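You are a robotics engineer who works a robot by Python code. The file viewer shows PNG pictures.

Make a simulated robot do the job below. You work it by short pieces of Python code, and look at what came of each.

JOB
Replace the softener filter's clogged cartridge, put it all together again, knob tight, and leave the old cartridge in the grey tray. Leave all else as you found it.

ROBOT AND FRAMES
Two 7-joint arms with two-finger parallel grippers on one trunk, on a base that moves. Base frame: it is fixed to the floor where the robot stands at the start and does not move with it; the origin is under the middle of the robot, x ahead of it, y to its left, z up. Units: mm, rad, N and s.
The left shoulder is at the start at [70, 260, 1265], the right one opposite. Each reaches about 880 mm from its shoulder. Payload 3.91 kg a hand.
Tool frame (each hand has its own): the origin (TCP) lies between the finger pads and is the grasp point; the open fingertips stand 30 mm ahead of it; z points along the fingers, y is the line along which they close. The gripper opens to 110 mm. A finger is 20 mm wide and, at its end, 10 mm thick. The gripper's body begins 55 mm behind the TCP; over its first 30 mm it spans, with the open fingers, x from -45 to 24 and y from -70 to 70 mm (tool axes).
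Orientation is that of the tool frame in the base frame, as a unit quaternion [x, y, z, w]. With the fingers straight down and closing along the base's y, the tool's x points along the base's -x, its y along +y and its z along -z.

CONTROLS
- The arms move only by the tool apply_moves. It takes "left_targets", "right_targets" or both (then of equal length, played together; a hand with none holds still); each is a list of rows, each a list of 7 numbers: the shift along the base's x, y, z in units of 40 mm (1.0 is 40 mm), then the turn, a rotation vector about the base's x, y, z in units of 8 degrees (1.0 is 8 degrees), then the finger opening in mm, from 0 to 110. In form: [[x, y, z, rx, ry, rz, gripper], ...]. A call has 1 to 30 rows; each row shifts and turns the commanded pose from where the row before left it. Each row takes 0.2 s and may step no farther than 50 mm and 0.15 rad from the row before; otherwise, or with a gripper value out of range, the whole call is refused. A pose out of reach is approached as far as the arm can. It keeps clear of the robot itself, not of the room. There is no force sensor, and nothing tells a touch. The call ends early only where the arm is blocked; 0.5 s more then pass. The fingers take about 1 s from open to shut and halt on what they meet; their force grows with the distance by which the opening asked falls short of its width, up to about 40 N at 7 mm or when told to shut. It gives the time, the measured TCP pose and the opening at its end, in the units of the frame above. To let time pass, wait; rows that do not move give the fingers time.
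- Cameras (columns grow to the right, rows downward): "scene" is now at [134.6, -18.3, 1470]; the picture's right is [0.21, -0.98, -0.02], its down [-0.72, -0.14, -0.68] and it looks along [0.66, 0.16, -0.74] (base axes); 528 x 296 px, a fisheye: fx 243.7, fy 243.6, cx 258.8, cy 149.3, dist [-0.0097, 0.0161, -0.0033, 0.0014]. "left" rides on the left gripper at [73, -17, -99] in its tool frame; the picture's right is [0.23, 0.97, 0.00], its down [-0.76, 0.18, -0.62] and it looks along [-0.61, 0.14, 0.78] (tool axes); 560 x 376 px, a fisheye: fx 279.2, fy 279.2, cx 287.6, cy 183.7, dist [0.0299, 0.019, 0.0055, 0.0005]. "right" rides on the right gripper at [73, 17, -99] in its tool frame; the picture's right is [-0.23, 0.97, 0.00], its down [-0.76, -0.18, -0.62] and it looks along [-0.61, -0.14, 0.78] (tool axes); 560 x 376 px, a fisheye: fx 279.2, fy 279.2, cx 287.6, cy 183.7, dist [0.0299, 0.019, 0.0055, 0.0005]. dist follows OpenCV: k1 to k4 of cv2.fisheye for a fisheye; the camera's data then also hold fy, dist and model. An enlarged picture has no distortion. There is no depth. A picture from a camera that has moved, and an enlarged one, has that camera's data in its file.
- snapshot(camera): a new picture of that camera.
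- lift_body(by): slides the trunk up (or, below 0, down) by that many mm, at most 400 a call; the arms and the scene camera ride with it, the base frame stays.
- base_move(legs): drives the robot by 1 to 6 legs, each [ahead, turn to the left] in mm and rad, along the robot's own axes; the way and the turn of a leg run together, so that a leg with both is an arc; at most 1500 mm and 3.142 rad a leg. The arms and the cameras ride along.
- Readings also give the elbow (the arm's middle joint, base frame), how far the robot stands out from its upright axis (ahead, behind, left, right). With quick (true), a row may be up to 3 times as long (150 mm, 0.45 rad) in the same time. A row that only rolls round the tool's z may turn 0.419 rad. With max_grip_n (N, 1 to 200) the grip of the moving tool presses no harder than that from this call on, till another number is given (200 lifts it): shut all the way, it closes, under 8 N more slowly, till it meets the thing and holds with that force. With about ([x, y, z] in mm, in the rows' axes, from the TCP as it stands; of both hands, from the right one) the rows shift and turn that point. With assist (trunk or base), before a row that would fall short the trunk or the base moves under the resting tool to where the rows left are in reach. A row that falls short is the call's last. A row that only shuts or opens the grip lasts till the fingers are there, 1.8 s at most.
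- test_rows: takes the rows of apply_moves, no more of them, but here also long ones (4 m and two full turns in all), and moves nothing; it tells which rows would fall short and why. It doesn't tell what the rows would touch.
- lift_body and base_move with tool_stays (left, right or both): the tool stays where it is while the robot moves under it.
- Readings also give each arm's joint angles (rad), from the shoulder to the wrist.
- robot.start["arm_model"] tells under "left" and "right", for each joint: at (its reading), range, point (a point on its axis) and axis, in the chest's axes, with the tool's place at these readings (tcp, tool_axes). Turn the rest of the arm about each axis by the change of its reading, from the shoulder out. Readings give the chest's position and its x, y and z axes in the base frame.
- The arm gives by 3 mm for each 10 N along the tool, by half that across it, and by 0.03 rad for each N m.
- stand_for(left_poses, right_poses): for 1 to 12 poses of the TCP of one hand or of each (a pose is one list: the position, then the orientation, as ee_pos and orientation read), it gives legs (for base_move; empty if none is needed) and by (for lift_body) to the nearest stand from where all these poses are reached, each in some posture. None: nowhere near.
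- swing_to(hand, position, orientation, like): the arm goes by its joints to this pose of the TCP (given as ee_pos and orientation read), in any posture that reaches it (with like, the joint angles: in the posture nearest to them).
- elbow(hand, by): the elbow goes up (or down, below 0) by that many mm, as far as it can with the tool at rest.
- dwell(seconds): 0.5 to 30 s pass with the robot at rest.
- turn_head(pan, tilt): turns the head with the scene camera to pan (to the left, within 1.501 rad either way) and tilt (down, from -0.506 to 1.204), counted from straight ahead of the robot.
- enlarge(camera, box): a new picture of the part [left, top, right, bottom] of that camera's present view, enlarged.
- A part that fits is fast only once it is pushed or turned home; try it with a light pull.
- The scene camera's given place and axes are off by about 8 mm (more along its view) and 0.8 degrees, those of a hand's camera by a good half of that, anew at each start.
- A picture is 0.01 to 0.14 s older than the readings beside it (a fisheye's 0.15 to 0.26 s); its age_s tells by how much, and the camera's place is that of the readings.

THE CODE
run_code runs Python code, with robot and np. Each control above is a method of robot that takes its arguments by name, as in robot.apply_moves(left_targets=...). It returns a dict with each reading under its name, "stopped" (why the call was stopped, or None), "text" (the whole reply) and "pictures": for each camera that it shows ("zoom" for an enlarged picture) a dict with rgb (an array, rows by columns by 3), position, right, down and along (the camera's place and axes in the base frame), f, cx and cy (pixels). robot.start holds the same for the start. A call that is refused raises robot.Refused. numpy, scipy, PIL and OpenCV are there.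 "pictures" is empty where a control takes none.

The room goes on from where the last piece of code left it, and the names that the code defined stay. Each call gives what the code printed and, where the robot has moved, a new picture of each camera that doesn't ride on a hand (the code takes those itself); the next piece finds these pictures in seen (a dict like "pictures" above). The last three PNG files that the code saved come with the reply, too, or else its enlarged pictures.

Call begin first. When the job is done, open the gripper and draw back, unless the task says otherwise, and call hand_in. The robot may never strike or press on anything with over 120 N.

Request:
begin()

```text
The code runs in /workdir/runs/start0.
t: 0.0
left_ee_pos: [601.6, 263.4, 1197.8]
left_orientation: [0.0, 1.0, 0.0, -0.001]
left_grip_width: 109.8
left_joint angles: [2.155, 0.436, -2.115, 1.302, -1.442, 0.592, 2.334]
left_elbow: [373.5, 397.0, 1448.3]
right_ee_pos: [368.8, -107.6, 1157.2]
right_orientation: [0.001, 1.0, 0.0, 0.002]
right_grip_width: 110.0
right_joint angles: [2.018, 0.216, -1.482, 2.224, -1.464, 0.464, -2.665]
right_elbow: [408.5, -308.7, 1430.1]
trunk travel left (down, up): [-775.0, 165.0]
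robot x, y, heading: [-2.7, 2.2, -0.004]
stands out: [654.0, 284.0, 444.0, 417.0]
chest position: [0.5, -31.1, 1268.1]
chest axes: [[1.0, 0.0, -0.0002], [0.0, 0.9997, 0.0249], [0.0002, -0.0249, 0.9997]]
head pan, tilt: [0.211, 0.831]
at 0 s; pictures: scene
```

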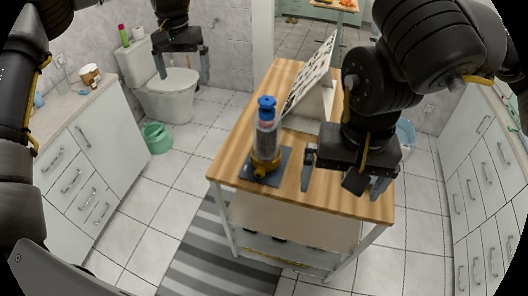

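```python
import json
from PIL import Image
print({k:(v if k not in('pictures','text') else '') for k,v in robot.start.items()})
def save(p,name): Image.fromarray(p['rgb']).save(name)
r=robot.enlarge(camera='scene',box=[190,20,410,240]); save(r['pictures']['zoom'],'a.png'); print(r['text']); print({k:v for k,v in r['pictures']['zoom'].items() if k!='rgb'})
for c in('left','right'):
    r=robot.snapshot(camera=c); save(r['pictures'][c],c+'.png');print({k:v for k,v in r['pictures'][c].items() if k!='rgb'})
```

```text
{'stopped': None, 'text': '', 't': 0.0, 'left_ee_pos': [601.6, 263.4, 1197.8], 'left_orientation': [0.0, 1.0, 0.0, -0.001], 'left_grip_width': 109.8, 'left_joint angles': [2.155, 0.436, -2.115, 1.302, -1.442, 0.592, 2.334], 'left_elbow': [373.5, 397.0, 1448.3], 'right_ee_pos': [368.8, -107.6, 1157.2], 'right_orientation': [0.001, 1.0, 0.0, 0.002], 'right_grip_width': 110.0, 'right_joint angles': [2.018, 0.216, -1.482, 2.224, -1.464, 0.464, -2.665], 'right_elbow': [408.5, -308.7, 1430.1], 'trunk travel left (down, up)': [-775.0, 165.0], 'robot x, y, heading': [-2.7, 2.2, -0.004], 'stands out': [654.0, 284.0, 444.0, 417.0], 'chest position': [0.5, -31.1, 1268.1], 'chest axes': [[1.0, 0.0, -0.0002], [0.0, 0.9997, 0.0249], [0.0002, -0.0249, 0.9997]], 'head pan, tilt': [0.211, 0.831], 'pictures': '', 'arm_model': {'left': {'at': [2.15496, 0.43616, -2.11604, 1.30202, -1.44164, 0.59202, 2.33351], 'range': [[-1.15192, 2.96706], [-0.40143, 2.56563], [-2.56563, 2.56563], [0.03491, 2.51327], [-1.46608, 1.46608], [-2.00713, 2.00713], [-3.00197, 3.00197]], 'point': [[69.7, 219.1, -8.0], [69.7, 291.5, -9.8], [155.5, 340.8, 45.8], [374.0, 431.8, 168.8], [569.8, 303.4, 167.5], [599.7, 331.5, 101.7], [599.7, 328.9, 46.8]], 'axis': [[0.0, -0.9997, 0.0249], [-0.5517, 0.0207, 0.8338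], [-0.756, -0.4348, -0.4894], [0.2889, 0.4492, -0.8454], [-0.5728, -0.6265, -0.5286], [-0.7234, 0.6896, -0.0333], [-0.0002, 0.048, 0.9988]], 'slides': [False, False, False, False, False, False, False], 'tcp': [599.7, 322.4, -88.1], 'tool_axes': [[-1.0, -0.0007, -0.0001], [-0.0007, 0.9988, -0.048], [0.0002, -0.048, -0.9988]]}, 'right': {'at': [2.01778, 0.21607, -1.48144, 2.22268, -1.46398, 0.46496, -2.66529], 'range': [[-1.15192, 2.96706], [-0.40143, 2.56563], [-2.56563, 2.56563], [0.03491, 2.51327], [-1.46608, 1.46608], [-2.00713, 2.00713], [-3.00197, 3.00197]], 'point': [[69.7, -156.3, 1.4], [69.7, -228.7, 3.2], [169.7, -251.8, 51.7], [407.8, -275.5, 169.5], [336.8, -53.3, 150.1], [367.9, -40.8, 80.2], [368.1, -43.5, 25.2]], 'axis': [[0.0, -0.9997, 0.0249], [0.4324, -0.0224, -0.9014], [0.8807, -0.2038, 0.4276], [-0.4479, -0.0649, 0.8917], [0.7935, 0.4307, 0.43], [-0.4574, 0.8881, -0.0455], [0.0031, -0.0496, -0.9988]], 'slides': [False, False, False, False, False, False, False], 'tcp': [368.5, -50.2, -109.6], 'tool_axes': [[-1.0, 0.0012, -0.0032], [0.0013, 0.9988, -0.0496], [0.0031, -0.0496, -0.9988]]}}}
1.89 times; it has an f, cx and cy of its own
{'position': array([ 134.6,  -18.3, 1470. ]), 'right': array([ 0.2104, -0.9773, -0.0244]), 'down': array([-0.7224, -0.1387, -0.6774]), 'along': array([ 0.6587,  0.1601, -0.7352]), 'f': 460.3, 'cx': 152.0, 'cy': 318.2, 'age_s': 0.171}
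{'position': array([ 526.2,  245.8, 1295.8]), 'right': array([-0.2267,  0.974 ,  0.0029]), 'down': array([0.7616, 0.1755, 0.6238]), 'along': array([ 0.607 ,  0.1436, -0.7816]), 'f': 279.2, 'cx': 287.6, 'cy': 183.7, 'fy': 279.2, 'dist': array([0.0299, 0.019 , 0.0055, 0.0005]), 'model': 'fisheye', 'age_s': 0.168}
{'position': array([ 295.4,  -90.6, 1255.4]), 'right': array([2.282e-01, 9.737e-01, 1.000e-04]), 'down': array([ 0.7599, -0.1782,  0.6251]), 'along': array([ 0.6086, -0.1426, -0.7806]), 'f': 279.2, 'cx': 287.6, 'cy': 183.7, 'fy': 279.2, 'dist': array([0.0299, 0.019 , 0.0055, 0.0005]), 'model': 'fisheye', 'age_s': 0.205}
at 0 s; pictures: a.png, left.png, right.png
```

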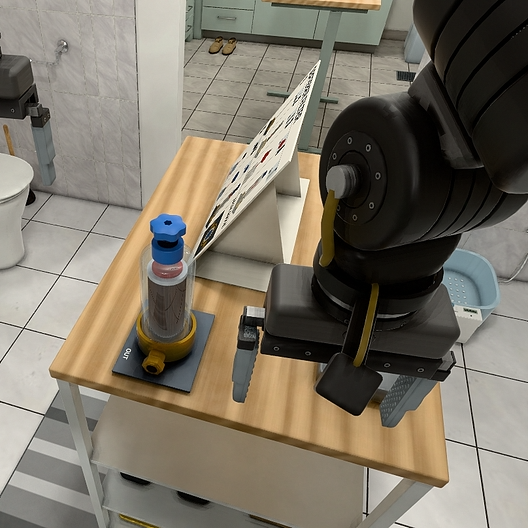

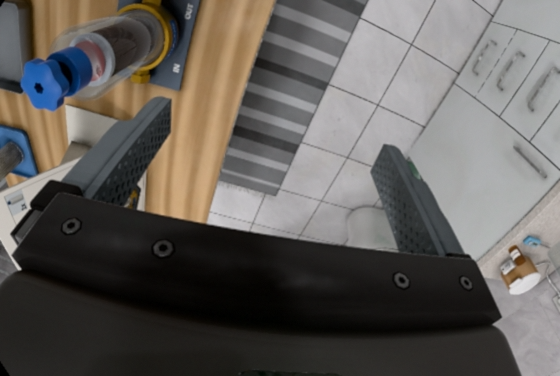

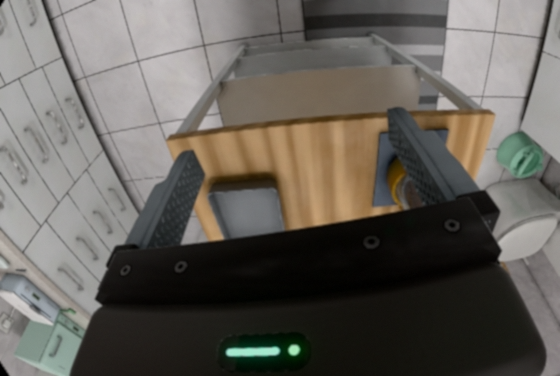

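```python
import cv2
from scipy.spatial.transform import Rotation as Rot
np.set_printoptions(precision=3,suppress=True,linewidth=150)
ST=dict(robot.start)
def upd(r):
    for k,v in r.items():
        if k not in('pictures','text'): ST[k]=v
    return r
def pose(h): return np.array(ST[h+'_ee_pos'],float), Rot.from_quat(ST[h+'_orientation'])
def ray(p,u,v):
    if p.get('model')=='fisheye':
        K=np.array([[p['f'],0,p['cx']],[0,p['fy'],p['cy']],[0,0,1.]])
        x,y=(u-p['cx'])/p['f'],(v-p['cy'])/p['fy']
        td=np.hypot(x,y);k=p['dist'];t=td
        for i in range(20):
            t-= (t*(1+k[0]*t**2+k[1]*t**4+k[2]*t**6+k[3]*t**8)-td)/(1+3*k[0]*t**2+5*k[1]*t**4+7*k[2]*t**6+9*k[3]*t**8)
        s=np.sin(t)/max(td,1e-9); d=np.array([x*s,y*s,np.cos(t)])
    else:
        d=np.array([(u-p['cx'])/p['f'],(v-p['cy'])/p['f'],1.])
    w=d[0]*np.array(p['right'])+d[1]*np.array(p['down'])+d[2]*np.array(p['along'])
    return np.array(p['position'],float), w/np.linalg.norm(w)
def proj(p,X):
    d=np.array(X,float)-p['position']; x,y,z=d@p['right'],d@p['down'],d@p['along']
    if p.get('model')=='fisheye':
        r=np.hypot(x,y);t=np.arctan2(r,z);k=p['dist'];td=t*(1+k[0]*t**2+k[1]*t**4+k[2]*t**6+k[3]*t**8)
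        return np.array([p['cx']+p['f']*td*x/r,p['cy']+p['fy']*td*y/r])
    return np.array([p['cx']+p['f']*x/z,p['cy']+p['f']*y/z])
def onz(p,u,v,z):
    o,d=ray(p,u,v); return o+d*(z-o[2])/d[2]
def tri(*obs):
    A=np.zeros((3,3));b=np.zeros(3);R=[ray(*o) for o in obs]
    for o,d in R:
        M=np.eye(3)-np.outer(d,d);A+=M;b+=M@o
    X=np.linalg.solve(A,b)
    return X,[round(float(np.linalg.norm(np.cross(X-o,d))),1) for o,d in R]
def rows_to(h,pos=None,rot=None,grip=None,step=40,astep=0.13,frm=None,n=None):
    p0,R0=pose(h) if frm is None else frm
    p1=p0 if pos is None else np.array(pos,float); R1=R0 if rot is None else rot
    rv=(R1*R0.inv()).as_rotvec(); dp=p1-p0
    if n is None: n=max(1,int(np.ceil(np.linalg.norm(dp)/step)),int(np.ceil(np.linalg.norm(rv)/astep)))
    g=G[h] if grip is None else grip
    return [list(dp/n/40)+list(np.degrees(rv)/n/8)+[g] for i in range(n)]
G={'left':110,'right':110}
def brief(h=None):
    for a in ([h] if h else ['left','right']):
        p,R=pose(a); print(a,p,'z',R.as_matrix()[:,2],'y',R.as_matrix()[:,1],'g',ST[a+'_grip_width'],'q',ST[a+'_joint angles'],'el',ST[a+'_elbow'])
def mv(h,pos=None,rot=None,grip=None,step=40,astep=0.13,quiet=False,**kw):
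    rows=rows_to(h,pos,rot,grip,step,astep)
    if grip is not None: G[h]=grip
    for i in range(0,len(rows),30):
        r=upd(robot.apply_moves(**{h+'_targets':rows[i:i+30]},**kw))
        if r['stopped']: print('STOPPED',r['stopped']);break
    if not quiet: brief(h)
    return r
P={}
def snap(c,name=None):
    p=robot.snapshot(camera=c)['pictures'][c]; name=name or c; P[name]=p; save(p,name+'.png'); return p
def zoom(c,box,name):
    p=robot.enlarge(camera=c,box=list(box))['pictures']['zoom']; P[name]=p; save(p,name+'.png'); return p
s0=robot.start['pictures']['scene']
l0=robot.snapshot(camera='left')['pictures']['left']; r0=robot.snapshot(camera='right')['pictures']['right']
print('knob',tri((s0,267,101),(l0,39,88)))
print('corner',tri((s0,206,176),(r0,493,113)),tri((s0,393,223),(r0,168,139)))
mv('right',[300,-380,1230])
```

```text
knob (array([ 607.303,   70.258, 1123.946]), [3.1, 3.1])
corner (array([571.031, 279.738, 800.283]), [4.5, 4.5]) (array([ 444.043, -311.872,  903.246]), [0.1, 0.1])
right [ 324.1 -267.6 1202.2] z [ 0.006 -0.    -1.   ] y [0.012 1.    0.   ] g 110.0 q [2.848, 0.482, -2.403, 2.499, -0.728, 0.614, -2.901] el [192.3, -417.7, 1586.2]
at 3 s; pictures: scene
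```

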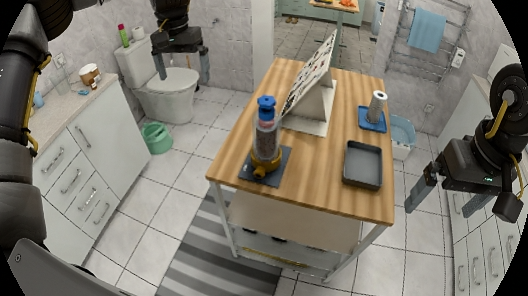

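```python
s1=snap('scene','s1')
zoom('scene',[222,85,322,195],'z1');zoom('scene',[330,80,420,200],'z2');zoom('scene',[260,20,370,140],'z3')
```

```text
at 3 s; pictures: z1.png, z2.png, z3.png
```

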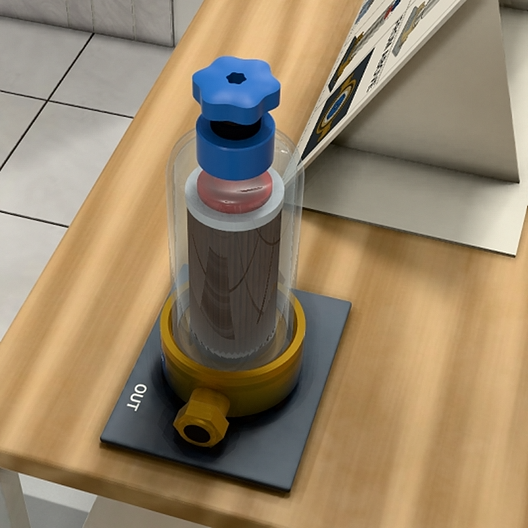

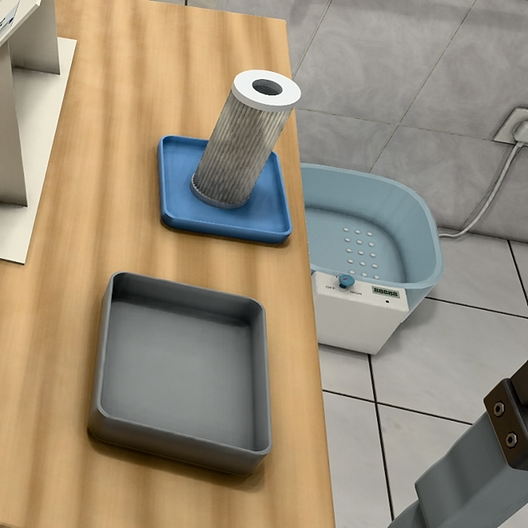

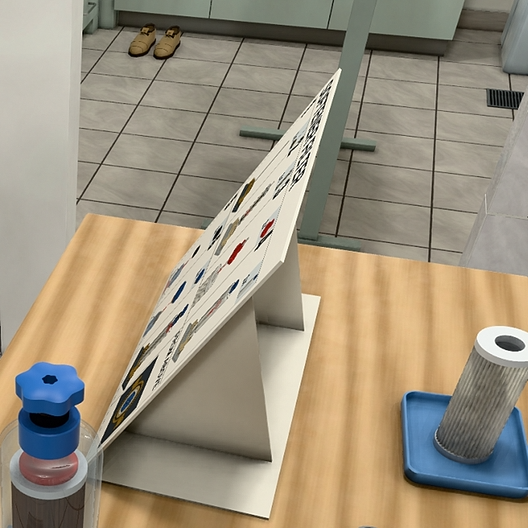

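```python
def mv(h,pos=None,rot=None,grip=None,step=40,astep=0.13,quiet=False,**kw):
    rows=rows_to(h,pos,rot,grip,step,astep)
    if grip is not None: G[h]=grip
    for i in range(0,len(rows),30):
        r=upd(robot.apply_moves(**{h+'_targets':rows[i:i+30]},**kw))
        if r['stopped']: print('STOPPED',r['stopped']);break
    if pos is not None and np.linalg.norm(pose(h)[0]-np.array(pos))>4: print('OFF',pose(h)[0]-np.array(pos),r['text'][:400])
    if not quiet: brief(h)
    return r
def test(h,pos=None,rot=None):
    r=robot.test_rows(**{h+'_targets':rows_to(h,pos,rot)[:30]}); print(r['text']); return r
DOWN=Rot.from_quat([0,1,0,0])
Rs=Rot.from_euler('x',-55,degrees=True)*DOWN
test('left',[760,300,1200],Rs)
mv('left',[760,300,1200],Rs)
l1=snap('left','l1')
```

```text
left hand would fall short: row 7, 8 (row 7: the arm is stretched; short by 9.0 mm and 0.052 rad; no clear posture reaches the last pose from here; it does with the base 100.0 mm ahead and 0.0 to the left; it does with the tool turned by [0.367, -0.209, 0.297] rad about the base axes; with assist the robot looks for a place from which the rows are in reach)
OFF [-30.   -7.8   0.3] t: 4.8
left_ee_pos: [730.0, 292.2, 1200.3]
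left_orientation: [-0.003, 0.924, -0.383, 0.008]
left_grip_width: 109.8
left_joint angles: [1.74, 0.321, -2.424, 0.176, -0.295, 1.731, 2.724]
left_elbow: [437.9, 362.0, 1302.7]
left hand out of reach, approached as far as the arm can: row 7 (row 7: the arm is stretched; short by 8.0 mm and 0.052 rad)
right_ee_pos: [323.4, -268.5, 1202.0]
right_orientation
left [ 730.   292.2 1200.3] z [ 0.017 -0.707 -0.707] y [ 0.001  0.707 -0.707] g 109.8 q [1.74, 0.321, -2.424, 0.176, -0.295, 1.731, 2.724] el [437.9, 362.0, 1302.7]
at 5 s; pictures: scene, l1.png
```

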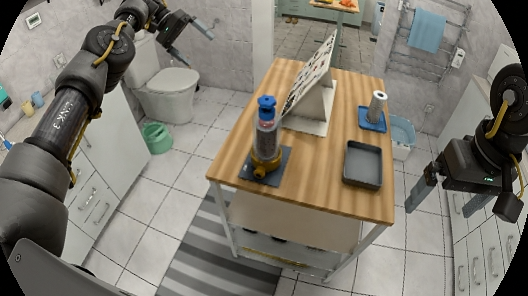

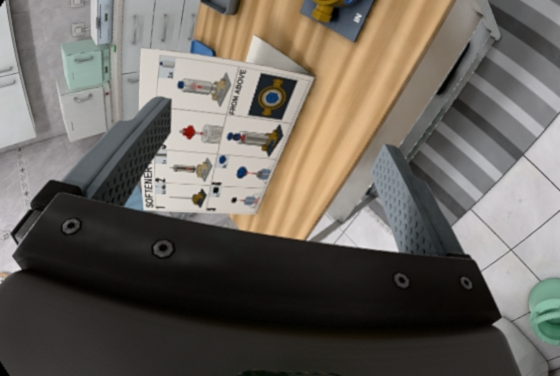

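```python
def rot90(name,k=-1):
    Image.fromarray(np.ascontiguousarray(np.rot90(P[name]['rgb'],k))).save(name+'.png')
zoom('left',[130,35,320,225],'z1');rot90('z1');print(P['z1']['rgb'].shape)
zoom('left',[135,45,235,145],'z2');rot90('z2')
zoom('left',[215,60,315,160],'z3');rot90('z3')
```

```text
(560, 560, 3)
at 5 s; pictures: z1.png, z2.png, z3.png
```

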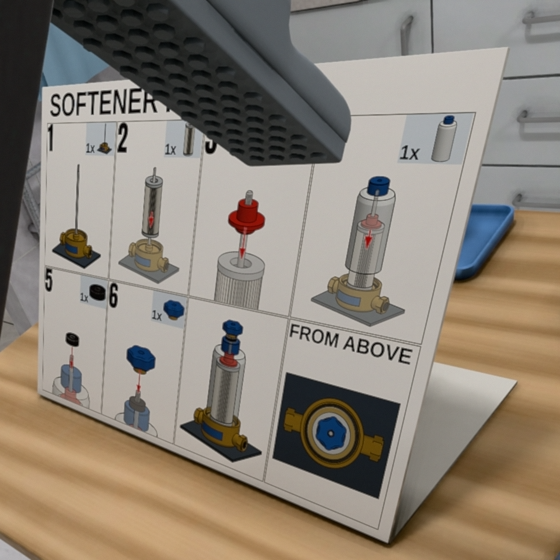

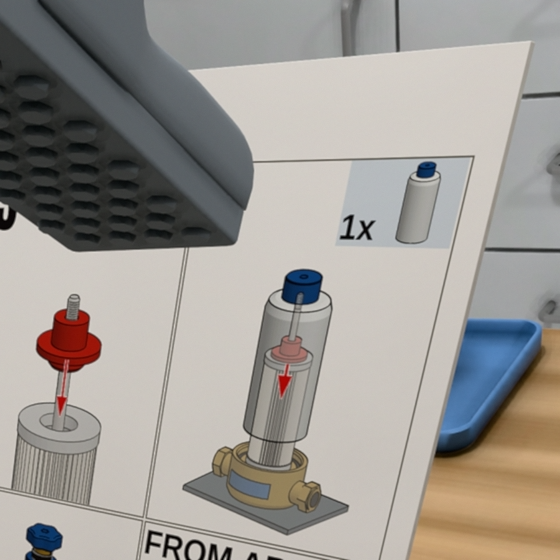

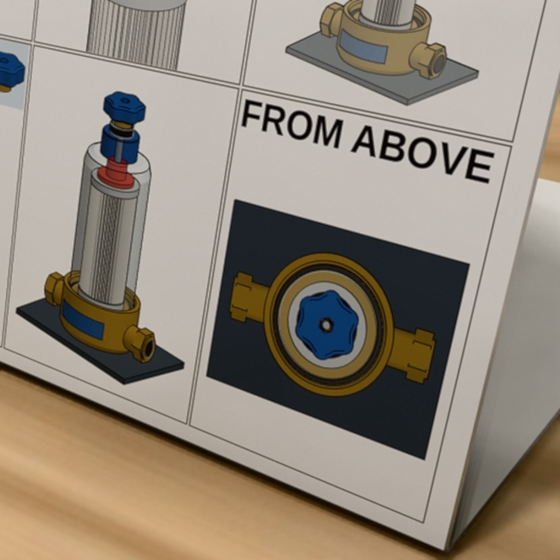

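```python
zoom('left',[140,140,220,220],'z1');rot90('z1')
zoom('left',[200,150,270,220],'z2');rot90('z2')
mv('left',[690,290,1200],Rot.from_euler('z',10,degrees=True)*Rot.from_euler('x',-62,degrees=True)*DOWN)
l2=snap('left','l2')
```

```text
OFF [ 3.7  2.2 -2.5] t: 6.5
left_ee_pos: [693.7, 292.2, 1197.5]
left_orientation: [-0.072, 0.854, -0.514, 0.039]
left_grip_width: 109.8
left_joint angles: [1.765, 0.559, -1.861, 0.546, -1.162, 1.326, 2.075]
left_elbow: [402.3, 436.0, 1319.1]
right_ee_pos: [323.1, -268.2, 1202.2]
right_orientation: [0.006, 1.0, 0.0, 0.003]
right_grip_width: 110.0
right_joint angles: [2.845, 0.482, -2.403, 2.503, -0.726, 0.611, -2.899]

left [ 693.7  292.2 1197.5] z [ 0.141 -0.872 -0.469] y [-0.083  0.461 -0.883] g 109.8 q [1.765, 0.559, -1.861, 0.546, -1.162, 1.326, 2.075] el [402.3, 436.0, 1319.1]
at 7 s; pictures: scene, z1.png, z2.png, l2.png
```

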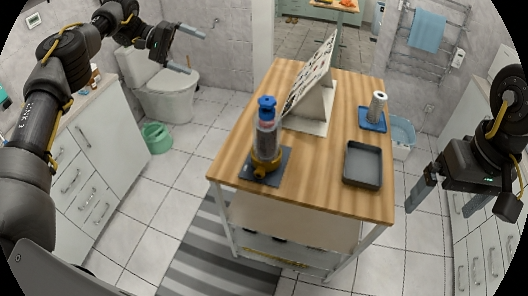

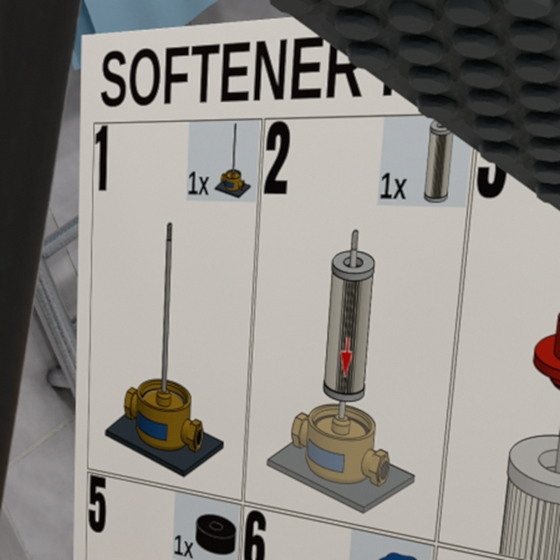

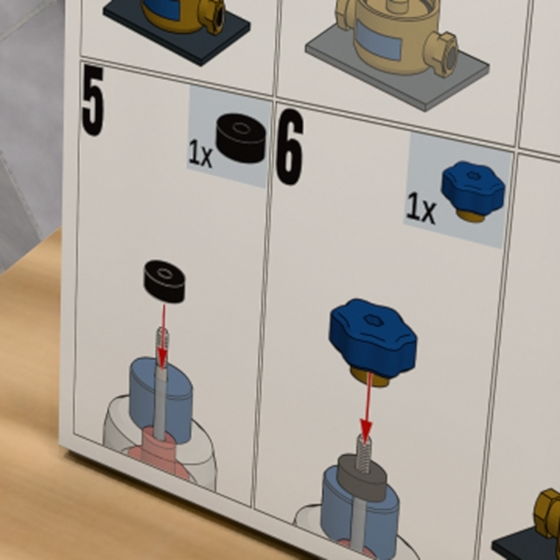

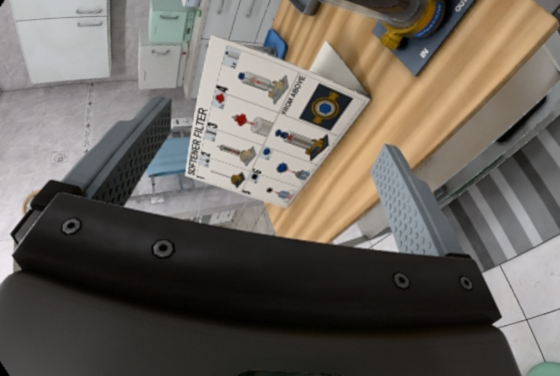

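```python
zoom('left',[180,30,375,225],'z1');rot90('z1')
zoom('left',[200,75,280,155],'z2');rot90('z2')
Rside=Rot.from_euler('x',-70,degrees=True)*DOWN
mv('left',[560,300,1160],Rside)
l3=snap('left','l3')
```

```text
left [ 559.4  298.1 1160.2] z [ 0.007 -0.94  -0.341] y [ 0.     0.341 -0.94 ] g 109.8 q [1.367, 1.012, -1.157, 1.332, -1.201, 0.995, 2.173] el [293.0, 564.9, 1232.5]
at 8 s; pictures: scene, z1.png, z2.png, l3.png
```

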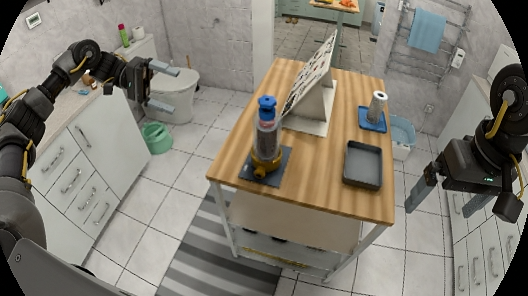

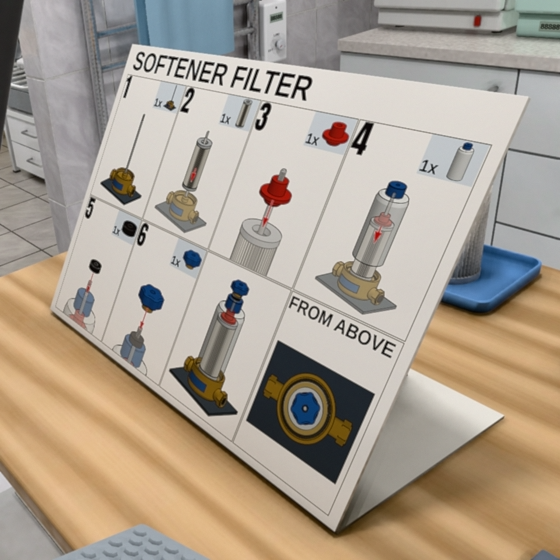

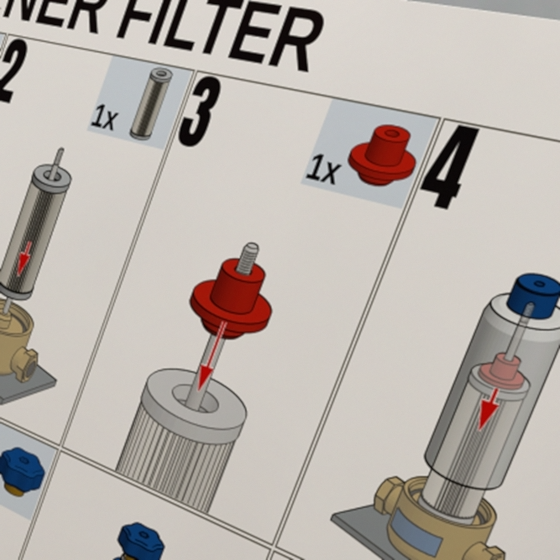

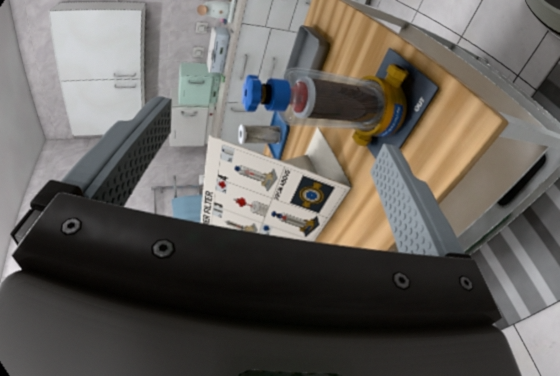

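```python
zoom('left',[235,0,445,210],'z1')
zoom('left',[235,50,325,140],'z2')
zoom('scene',[240,88,294,142],'z3')
for n in('z1','z2','z3'):print({k:v for k,v in P[n].items() if k!='rgb'})
```

```text
{'position': array([ 484.8,  385.7, 1209.4]), 'right': array([-0.226,  0.33 , -0.916]), 'down': array([0.758, 0.65 , 0.047]), 'along': array([ 0.611, -0.684, -0.397]), 'f': 589.3, 'cx': 130.8, 'cy': 498.2, 'age_s': 0.166}
{'position': array([ 484.8,  385.7, 1209.4]), 'right': array([-0.226,  0.33 , -0.916]), 'down': array([0.758, 0.65 , 0.047]), 'along': array([ 0.611, -0.684, -0.397]), 'f': 1543.6, 'cx': 326.0, 'cy': 803.2, 'age_s': 0.166}
{'position': array([ 135.1,  -19.2, 1470. ]), 'right': array([ 0.21 , -0.977, -0.025]), 'down': array([-0.723, -0.138, -0.677]), 'along': array([ 0.658,  0.161, -0.735]), 'f': 1969.7, 'cx': 195.3, 'cy': 548.2, 'age_s': 0.17}
at 8 s; pictures: z1.png, z2.png, z3.png
```

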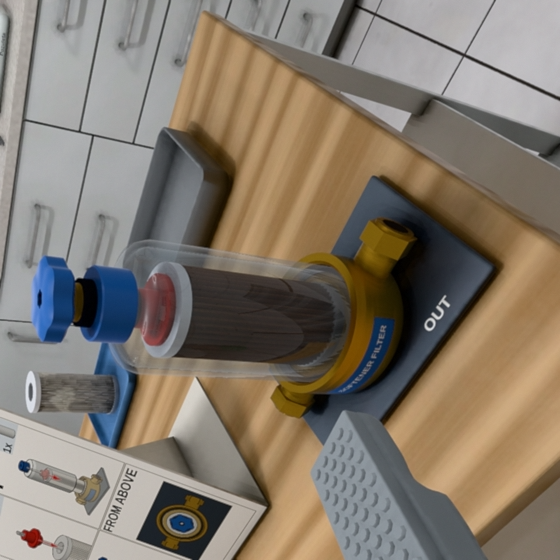

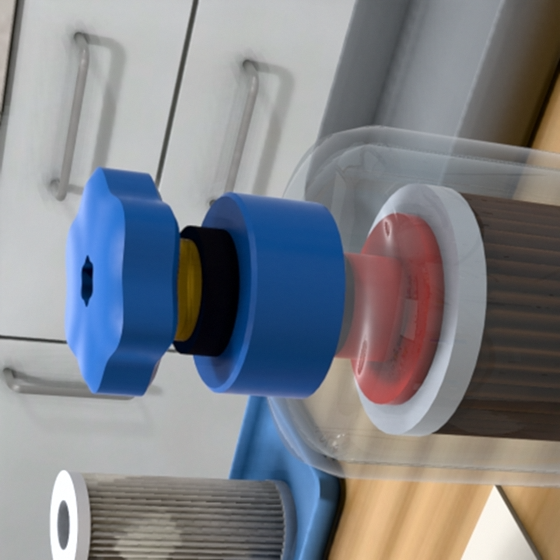

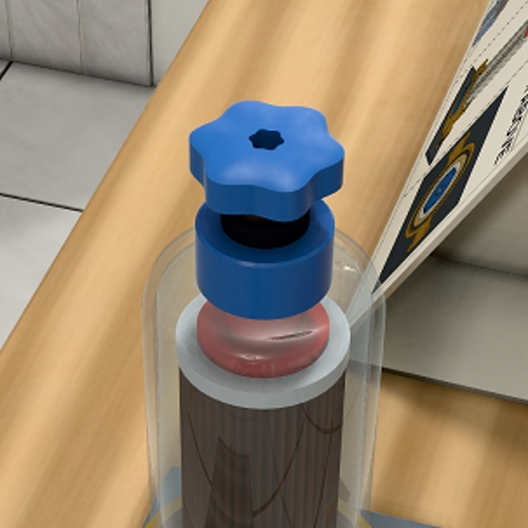

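```python
kn=tri((P['z2'],87,280),(P['z3'],266,139));print('knob top',kn)
A=P['z1'];B=P['z2']
zs=zoom('scene',[200,80,400,280],'zs')
K=kn[0]
def axis_z(p,u,v,c=None):
    c=K if c is None else c
    o,d=ray(p,u,v); t=((c[:2]-o[:2])@d[:2])/(d[:2]@d[:2]); X=o+t*d
    return round(X[2],1), round(float(np.cross(d[:2]/np.linalg.norm(d[:2]),X[:2]-c[:2])),1)
for n,uv in dict(knobT1=(103,168),knobB1=(148,173),knobT2=(97,393),knobB2=(140,395),spT=(186,226),spB=(220,229),spT2=(178,353),spB2=(215,355),bossT=(229,192),bossB=(318,201),bossT2=(220,393),bossB2=(308,397),redstem=(350,253),redstem2=(345,358),flangeT=(398,213),flangeB=(410,214),flangeT2=(385,403),cartT=(418,184),cartT2=(400,434),cartcap=(445,187),bowl=(400,128),bowl2=(380,478)).items():
    print(n,axis_z(B,*uv))
for n,uv in dict(bowl=(280,262),bowl2=(270,379),brassT=(318,253),brassT2=(300,395)).items(): print(n,axis_z(A,*uv))
```

```text
knob top (array([ 613.149,   71.193, 1120.52 ]), [0.5, 0.5])
knobT1 (np.float64(1118.0), -22.7)
knobB1 (np.float64(1108.2), -22.8)
knobT2 (np.float64(1117.4), 22.9)
knobB2 (np.float64(1107.7), 22.8)
spT (np.float64(1098.9), -13.1)
spB (np.float64(1091.1), -13.3)
spT2 (np.float64(1099.2), 13.3)
spB2 (np.float64(1090.5), 13.2)
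bossT (np.float64(1089.9), -20.9)
bossB (np.float64(1069.0), -21.2)
bossT2 (np.float64(1089.1), 21.3)
bossB2 (np.float64(1067.6), 21.0)
redstem (np.float64(1059.8), -11.1)
redstem2 (np.float64(1058.8), 11.8)
flangeT (np.float64(1049.1), -20.7)
flangeB (np.float64(1046.1), -20.8)
flangeT2 (np.float64(1048.0), 21.2)
cartT (np.float64(1045.3), -27.3)
cartT2 (np.float64(1043.7), 28.1)
cartcap (np.float64(1038.4), -27.3)
bowl (np.float64(1052.0), -38.2)
bowl2 (np.float64(1048.9), 38.5)
bowl (np.float64(965.4), -35.6)
bowl2 (np.float64(959.5), 38.6)
brassT (np.float64(938.2), -44.0)
brassT2 (np.float64(934.0), 48.7)
at 8 s; pictures: zs.png
```

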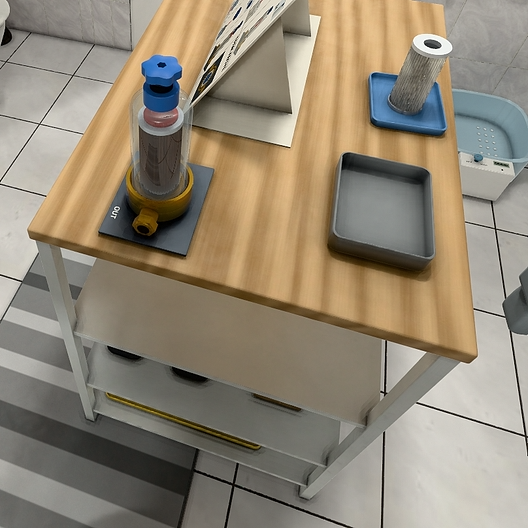

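```python
print('plate near left',tri((zs,98,232),(A,497,268)))
print('plate near right',tri((zs,186,255),(A,374,176)))
print('table near right',tri((zs,478,356),(A,203,12)))
print('sign base',tri((zs,291,147),(A,197,378)))
print('new top',tri((zs,432,44),(A,31,392)))
for n,uv in dict(tl=(28,231),tr=(478,356),trayNL=(328,235),trayNR=(436,260),trayFL=(342,152),trayFR=(431,168),blueNL=(370,120),blueNR=(447,132),blueFL=(370,72),signL=(190,123),signR=(291,147),signFR=(321,16),plateFR=(214,168)).items(): print(n,onz(zs,*uv,880))
```

```text
plate near left (array([540.023, 145.63 , 884.418]), [2.6, 2.6])
plate near right (array([525.395,  19.997, 883.975]), [1.6, 1.6])
table near right (array([ 458.558, -331.444,  875.755]), [0.8, 0.8])
sign base (array([ 759.339, -111.88 ,  883.549]), [0.8, 0.8])
new top (array([ 892.674, -296.971, 1009.278]), [0.8, 0.8])
tl [522.742 245.322 880.   ]
tr [ 455.364 -328.729  880.   ]
trayNL [ 596.449 -165.678  880.   ]
trayNR [ 582.352 -302.839  880.   ]
trayFL [ 765.344 -191.152  880.   ]
trayFR [ 754.939 -321.835  880.   ]
blueNL [ 851.661 -239.926  880.   ]
blueNR [ 844.009 -359.309  880.   ]
blueFL [ 988.864 -250.151  880.   ]
signL [789.068  55.23  880.   ]
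signR [ 761.923 -112.259  880.   ]
signFR [1171.946 -165.165  880.   ]
plateFR [692.94    3.074 880.   ]
at 8 s; pictures: none, as the robot has not moved
```

```python
def ori(a,p):
    # heading a (deg), pitch down p (deg); camera on top / ahead
    a,p=np.radians([a,p]); z=np.array([np.cos(p)*np.cos(a),np.cos(p)*np.sin(a),-np.sin(p)]); x=np.array([np.sin(p)*np.cos(a),np.sin(p)*np.sin(a),np.cos(p)])
    return Rot.from_matrix(np.c_[x,np.cross(z,x),z])
def PP(p,R): return list(map(float,p))+list(map(float,R.as_quat()))
Lp=[PP([613,71,1130],ori(0,90)),PP([613,71,1320],ori(0,90)),PP([790,135,1060],ori(0,90)),PP([790,135,1250],ori(0,90)),PP([560,-70,912],ori(0,90)),PP([690,-70,912],ori(0,90))]
Rp=[PP([613,71,1000],ori(20,20)),PP([613,71,1230],ori(20,20)),PP([893,-297,975],ori(0,20)),PP([893,-297,1100],ori(0,20)),PP([670,-245,975],ori(0,20))]
for l,r_ in((Lp,None),(None,Rp),(Lp,Rp)):
    kw={}
    if l:kw['left_poses']=l
    if r_:kw['right_poses']=r_
    print(robot.stand_for(**kw)['text'])
print(ST['stands out'],ST['trunk travel left (down, up)'])
```

```text
legs: [[150.0, 0.0], [0.0, -0.262]]
by: 0.0
legs: [[150.0, 0.0]]
by: 0.0
legs: [[0.0, -0.464], [167.7, 0.0], [0.0, 0.464]]
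by: 0.0
[612.0, 284.0, 607.0, 536.0] [-775.0, 165.0]
at 8 s; pictures: scene
```

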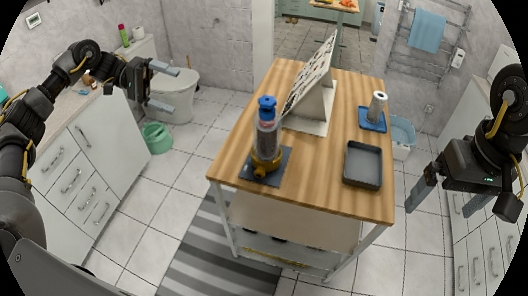

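```python
upd(robot.turn_head(pan=0,tilt=1.2))
sd=snap('scene','sd')
for i,p in enumerate(Lp): print(i,robot.stand_for(left_poses=[p])['text'].replace('\n',' '))
for i,p in enumerate(Rp): print(i,robot.stand_for(right_poses=[p])['text'].replace('\n',' '))
mv('left',[430,330,1200],Rot.from_euler('x',-20,degrees=True)*DOWN)
l4=snap('left','l4'); r4=snap('right','r4')
```

```text
0 legs: [[75.0, 0.0]] by: 0.0
1 legs: [[0.0, -0.785], [106.1, 0.0], [0.0, 0.785]] by: 0.0
2 legs: [[150.0, 0.0], [0.0, -0.262]] by: 0.0
3 legs: [[150.0, 0.0], [0.0, -0.262]] by: 0.0
4 legs: [[75.0, 0.0]] by: 0.0
5 legs: [[0.0, -0.785], [212.1, 0.0], [0.0, 0.785]] by: 0.0
0 legs: [] by: 0.0
1 legs: [] by: 0.0
2 legs: [[150.0, 0.0]] by: 0.0
3 legs: [[150.0, 0.0]] by: 0.0
4 legs: [] by: 0.0
OFF [-4.6 -1.6 -0.7] t: 11.6
left_ee_pos: [425.4, 328.4, 1199.3]
left_orientation: [-0.001, 0.985, -0.173, -0.004]
left_grip_width: 109.8
left_joint angles: [2.164, 1.124, -1.724, 2.012, -1.494, 0.627, 2.552]
left_elbow: [227.3, 587.0, 1366.1]
right_ee_pos: [322.7, -269.2, 1202.0]
right_orientation: [0.006, 1.0, 0.0, 0.003]
right_grip_width: 110.0
right_joint angles: [2.848, 0.482, -2.403, 2.501, -0.726, 0.613, -2.901
left [ 425.4  328.4 1199.3] z [-0.008 -0.341 -0.94 ] y [-0.003  0.94  -0.341] g 109.8 q [2.164, 1.124, -1.724, 2.012, -1.494, 0.627, 2.552] el [227.3, 587.0, 1366.1]
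at 12 s; pictures: scene, sd.png, l4.png, r4.png
```

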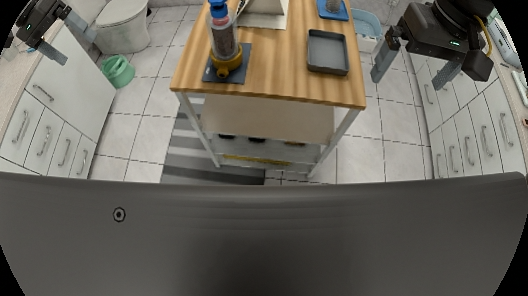

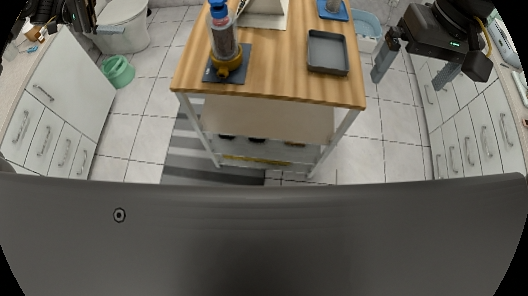

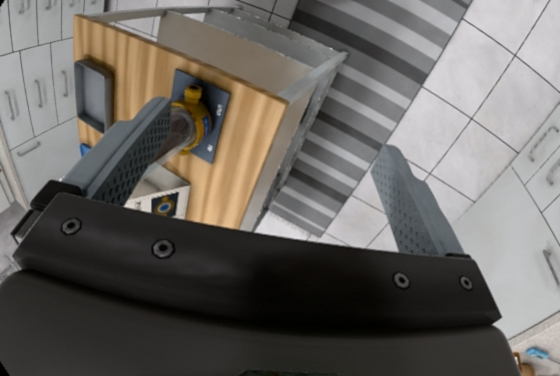

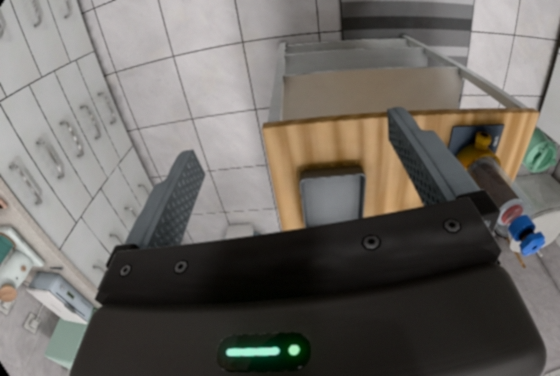

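```python
upd(robot.turn_head(pan=0,tilt=0.75))
mv('left',[440,300,1200],ori(180,90))
mv('left',[440,300,1200],ori(90,90))
mv('left',[440,300,1200],ori(0,90))
l5=snap('left','l5')
print(ST['stands out'])
```

```text
left [ 443.1  299.2 1199.1] z [ 0.008 -0.    -1.   ] y [0.004 1.    0.   ] g 109.8 q [2.325, 0.827, -1.97, 2.073, -1.468, 0.52, 2.747] el [277.0, 516.9, 1446.8]
left [ 440.2  302.  1202.2] z [ 0.001  0.007 -1.   ] y [1.    0.003 0.001] g 109.8 q [2.491, 0.763, -2.241, 2.084, -1.272, 0.564, 1.194] el [261.9, 503.6, 1484.6]
left [ 441.   300.  1198.5] z [-0.008  0.004 -1.   ] y [-0.004 -1.    -0.004] g 109.8 q [2.534, 0.728, -2.33, 2.087, -1.187, 0.578, -0.372] el [259.3, 493.4, 1499.3]
[542.0, 284.0, 538.0, 535.0]
at 21 s; pictures: scene, l5.png
```

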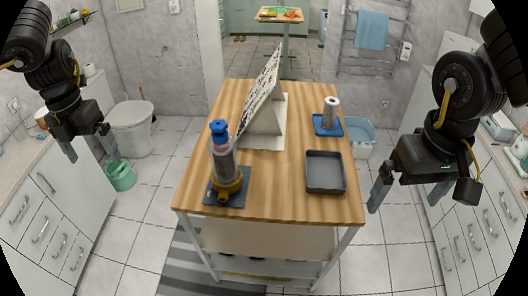

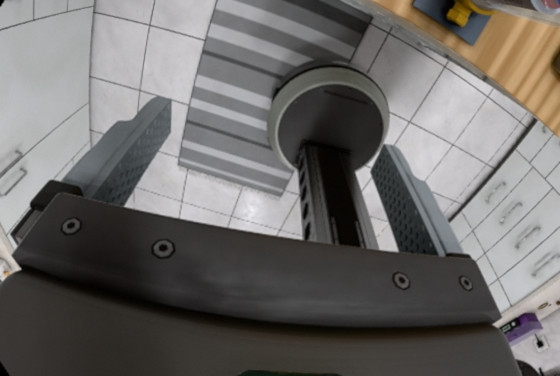

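```python
for n,uv in dict(front=(330,63),f2=(300,72),f3=(365,74),side=(389,115),side2=(268,125)).items(): print(n,onz(l5,*uv,0),onz(l5,*uv,100))
mv('left',[400,340,1290],ori(0,90))
r=upd(robot.base_move(legs=[[0,-0.464],[167.7,0],[0,0.464]]));print(r['text'])
```

```text
front [238.225  56.646  -0.   ] [259.528  76.59  100.   ]
f2 [160.86  181.272   0.   ] [188.129 191.606 100.   ]
f3 [ 232.415 -122.308    0.   ] [254.165 -88.565 100.   ]
side [  61.122 -325.221    0.   ] [  96.08  -275.832  100.   ]
side2 [-150.572  274.017    0.   ] [-99.29  277.201 100.   ]
left [ 400.   341.5 1289.6] z [ 0.002  0.    -1.   ] y [ 0.002 -1.     0.   ] g 109.8 q [2.808, 0.778, -2.384, 2.032, -1.395, 0.785, -0.592] el [184.4, 508.2, 1525.8]
t: 27.3
left_ee_pos: [555.2, 261.2, 1290.3]
left_orientation: [1.0, -0.004, 0.001, -0.001]
left_grip_width: 109.8
left_joint angles: [2.805, 0.778, -2.382, 2.033, -1.395, 0.784, -0.588]
left_elbow: [337.9, 432.8, 1529.0]
right_ee_pos: [473.0, -349.5, 1202.6]
right_orientation: [0.01, 1.0, 0.001, 0.001]
right_grip_width: 110.0
right_joint angles: [2.85, 0.48, -2.416, 2.501, -0.716, 0.611, -2.904]
right_elbow: [338.7, -495.5, 1589.7]
trunk travel left (down, up): [-776.0, 164.0]
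robot x, y, heading: [154.5, -76.9, -0.008]
stands out: [501.0, 284.0, 553.0, 536.0]
chest position: [151.1, -109.2, 1266.9]
chest axes: [[1.0, -0.0071, 0.0001], [0.007, 0.9997, 0.0255], [-0.0002, -0.0255, 0.9997]]
head pan, tilt: [0.002, 0.752]
at 27 s; pictures: scene
```

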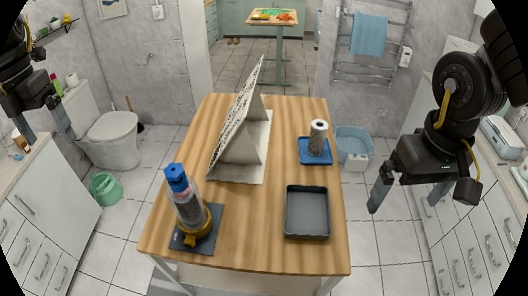

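```python
upd(robot.turn_head(pan=0.3,tilt=0.8))
def look(c,X,half,name,savef=True):
    ref=robot.snapshot(camera=c)['pictures'][c]
    u,v=proj(ref,X); dist=np.linalg.norm(np.array(X)-ref['position']); h=max(ref['f']*half/dist,12)
    H,W=ref['rgb'].shape[:2]
    u=np.clip(u,h,W-h);v=np.clip(v,h,H-h)
    p=robot.enlarge(camera=c,box=[int(round(u-h)),int(round(v-h)),int(round(u-h))+int(round(2*h)),int(round(v-h))+int(round(2*h))])['pictures']['zoom']
    p['cam']=c; p['poses']={a:pose(a) for a in('left','right')}; p['full']=ref; P[name]=p
    if savef: save(p,name+'.png')
    return p
def sheet(names,out,cols=3,size=None):
    ims=[Image.fromarray(P[n]['rgb']) if isinstance(n,str) else Image.fromarray(n) for n in names]
    if size: ims=[i.resize((size,size)) for i in ims]
    w=max(i.size[0] for i in ims);h=max(i.size[1] for i in ims);rows=(len(ims)+cols-1)//cols
    S=Image.new('RGB',(w*min(cols,len(ims)),h*rows))
    for k,i in enumerate(ims): S.paste(i,((k%cols)*w,(k//cols)*h))
    S.save(out+'.png')
K=np.array([613,71,1120.5])
mv('left',[613,71,1290],ori(0,90))
names=[]
for i,(a,z) in enumerate([(0,1260),(0,1180),(70,1180),(140,1180),(70,1230),(0,1230)]):
    mv('left',[613,71,z],ori(a,90)); upd(robot.dwell(seconds=0.5))
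    look('left',K,35,f'k{i}',False);names.append(f'k{i}')
sheet(names,'sh',3)
save(P['k1']['full'],'f.png')
```

```text
left [ 612.4   72.2 1290. ] z [-0.     0.002 -1.   ] y [ 0.002 -1.    -0.002] g 109.8 q [2.546, 0.391, -2.096, 1.866, -1.192, 0.824, -0.161] el [439.2, 299.6, 1552.9]
left [ 611.8   71.8 1258.7] z [ 0.002 -0.004 -1.   ] y [ 0.004 -1.     0.004] g 109.8 q [2.496, 0.414, -2.094, 1.93, -1.143, 0.745, -0.096] el [448.1, 309.2, 1538.6]
left [ 612.2   71.2 1179.3] z [ 0. -0. -1.] y [-0.002 -1.     0.   ] g 109.8 q [2.349, 0.426, -2.115, 2.044, -1.059, 0.541, 0.003] el [488.6, 315.6, 1506.7]
OFF [ 3.8 -3.   1.3] t: 36.6
left_ee_pos: [616.8, 68.0, 1181.3]
left_orientation: [0.82, 0.572, -0.001, -0.002]
left_grip_width: 109.8
left_joint angles: [2.29, 0.44, -2.018, 2.014, -1.161, 0.536, 1.201]
left_elbow: [498.6, 315.3, 1489.9]
right_ee_pos: [471.2, -346.6, 1201.2]
right_orientation: [0.007, 1.0, 0.002, -0.001]
right_grip_width: 110.0
right_joint angles: [2.847, 0.48, -2.412, 2.51, -0.71, 0.606, -2.897]
rig
left [ 616.8   68.  1181.3] z [-0.004  0.002 -1.   ] y [ 0.938 -0.345 -0.004] g 109.8 q [2.29, 0.44, -2.018, 2.014, -1.161, 0.536, 1.201] el [498.6, 315.3, 1489.9]
left [ 613.6   71.9 1180.2] z [ 0.007  0.002 -1.   ] y [0.643 0.766 0.006] g 109.8 q [2.238, 0.469, -1.922, 2.032, -1.253, 0.506, 2.424] el [505.4, 327.0, 1472.8]
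left [ 611.1   69.  1231.2] z [-0.007  0.003 -1.   ] y [ 0.941 -0.339 -0.007] g 109.8 q [2.417, 0.428, -2.044, 1.967, -1.169, 0.674, 1.161] el [470.9, 314.1, 1521.9]
left [ 614.6   73.4 1229.5] z [-0.004 -0.002 -1.   ] y [-0.004 -1.     0.002] g 109.8 q [2.48, 0.401, -2.162, 1.972, -1.045, 0.693, -0.052] el [458.9, 305.8, 1534.1]
at 46 s; pictures: scene, sh.png, f.png
```

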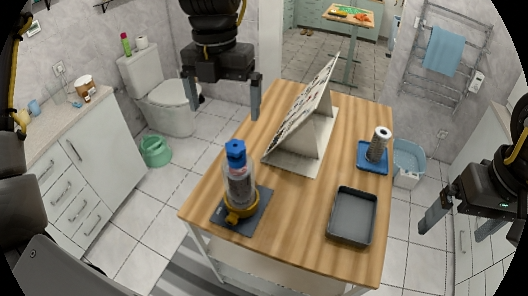

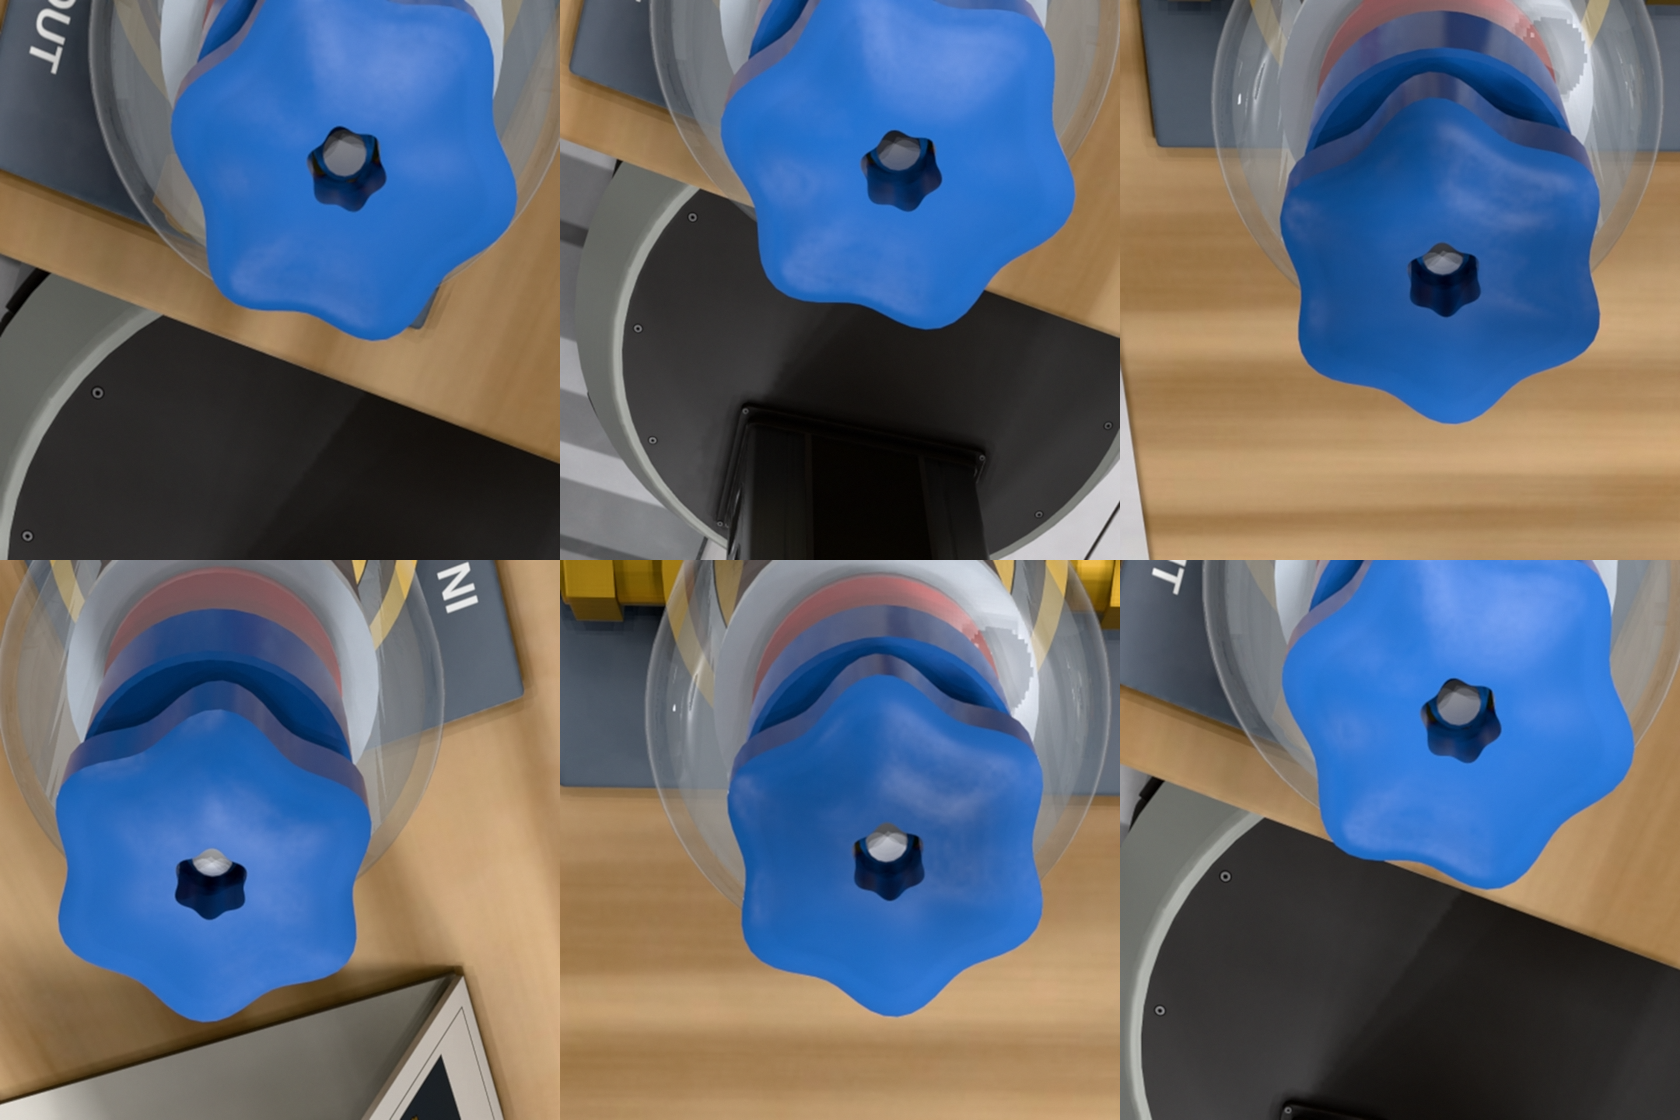

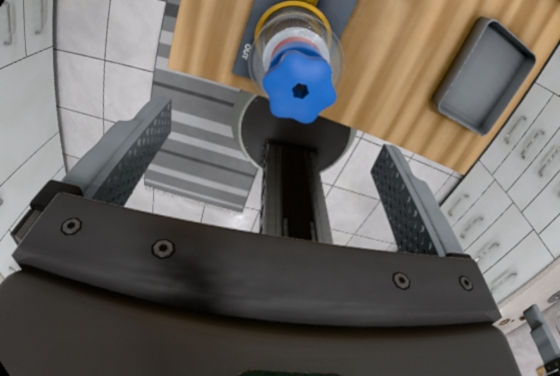

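```python
from scipy.optimize import least_squares
from scipy import ndimage as ndi
def blue(rgb):
    h=cv2.cvtColor(rgb,cv2.COLOR_RGB2HSV); return (h[...,0]>95)&(h[...,0]<120)&(h[...,1]>110)&(h[...,2]>75)
def hole(p,guess):
    m=~blue(p['rgb']); m=ndi.binary_closing(m,iterations=4); m=ndi.binary_fill_holes(m) if False else m
    lab,n=ndi.label(m); l=lab[int(guess[1]),int(guess[0])]; mm=ndi.binary_fill_holes(lab==l); y,x=np.nonzero(mm); return np.array([x.mean(),y.mean()]),len(x)
gs=[(346,168),(341,171),(324,280),(210,324),(328,302),(341,160)]
obs=[]
for i,g in enumerate(gs):
    c,n=hole(P[f'k{i}'],g);print(c,n,g);obs.append((P[f'k{i}'],*c))
X,res=tri(*obs);print(X,res)
for o in obs: print(onz(*o,X[2])-X, o[0]['poses']['left'][0], o[0]['position'])
```

```text
[346.548 162.684] 3462 (346, 168)
[344.051 162.562] 3164 (341, 171)
[323.774 279.088] 3555 (324, 280)
[208.52 319.99] 3020 (210, 324)
[327.66  300.131] 3735 (328, 302)
[339.881 149.633] 2826 (341, 160)
[ 622.313   61.584 1093.705] [4.2, 2.7, 4.0, 7.5, 3.3, 5.2]
[3.212 2.82  0.   ] [ 612.1   71.7 1258.6] [ 685.    87.9 1356.9]
[0.957 2.56  0.   ] [ 612.3   71.5 1179.6] [ 684.1   87.4 1277.4]
[-3.915 -0.778  0.   ] [ 616.6   68.1 1181.3] [ 624.5  143.2 1279.8]
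[ 0.669 -7.812  0.   ] [ 613.6   71.8 1180.1] [ 544.8  104.  1279.9]
[-3.038 -1.287  0.   ] [ 611.3   69.2 1231.1] [ 620.9  142.8 1331.5]
[3.62  3.936 0.   ] [ 614.5   73.3 1229.6] [ 687.1   88.5 1328.8]
at 46 s; pictures: none, as the robot has not moved
```

```python
p,R=pose('left')
for s,n in((1,'fa'),(-1,'fb')):
    q=look('left',p+R.apply([0,55*s,20]),30,n,False)
    im=q['rgb'].copy()
    for x in(-10,10):
        for y in (55,65):
            u,v=proj(q,p+R.apply([x,y*s,30])); cv2.circle(im,(int(u),int(v)),3,(255,0,0),-1);print(n,x,y,u,v)
    P[n+'m']={'rgb':im}
sheet(['fam','fbm'],'sh',2)
```

```text
fa -10 55 198.8446634788586 302.761783772241
fa -10 65 271.1760915956166 316.9427835550237
fa 10 55 269.07159681699596 169.84233511866276
fa 10 65 346.568362997059 186.42874357220714
fb -10 55 342.39371472956975 336.736967162705
fb -10 65 265.4911657513142 321.6597723837547
fb 10 55 340.32765379539194 196.96134078005718
fb 10 65 256.328959272888 178.98334343139902
at 46 s; pictures: sh.png
```

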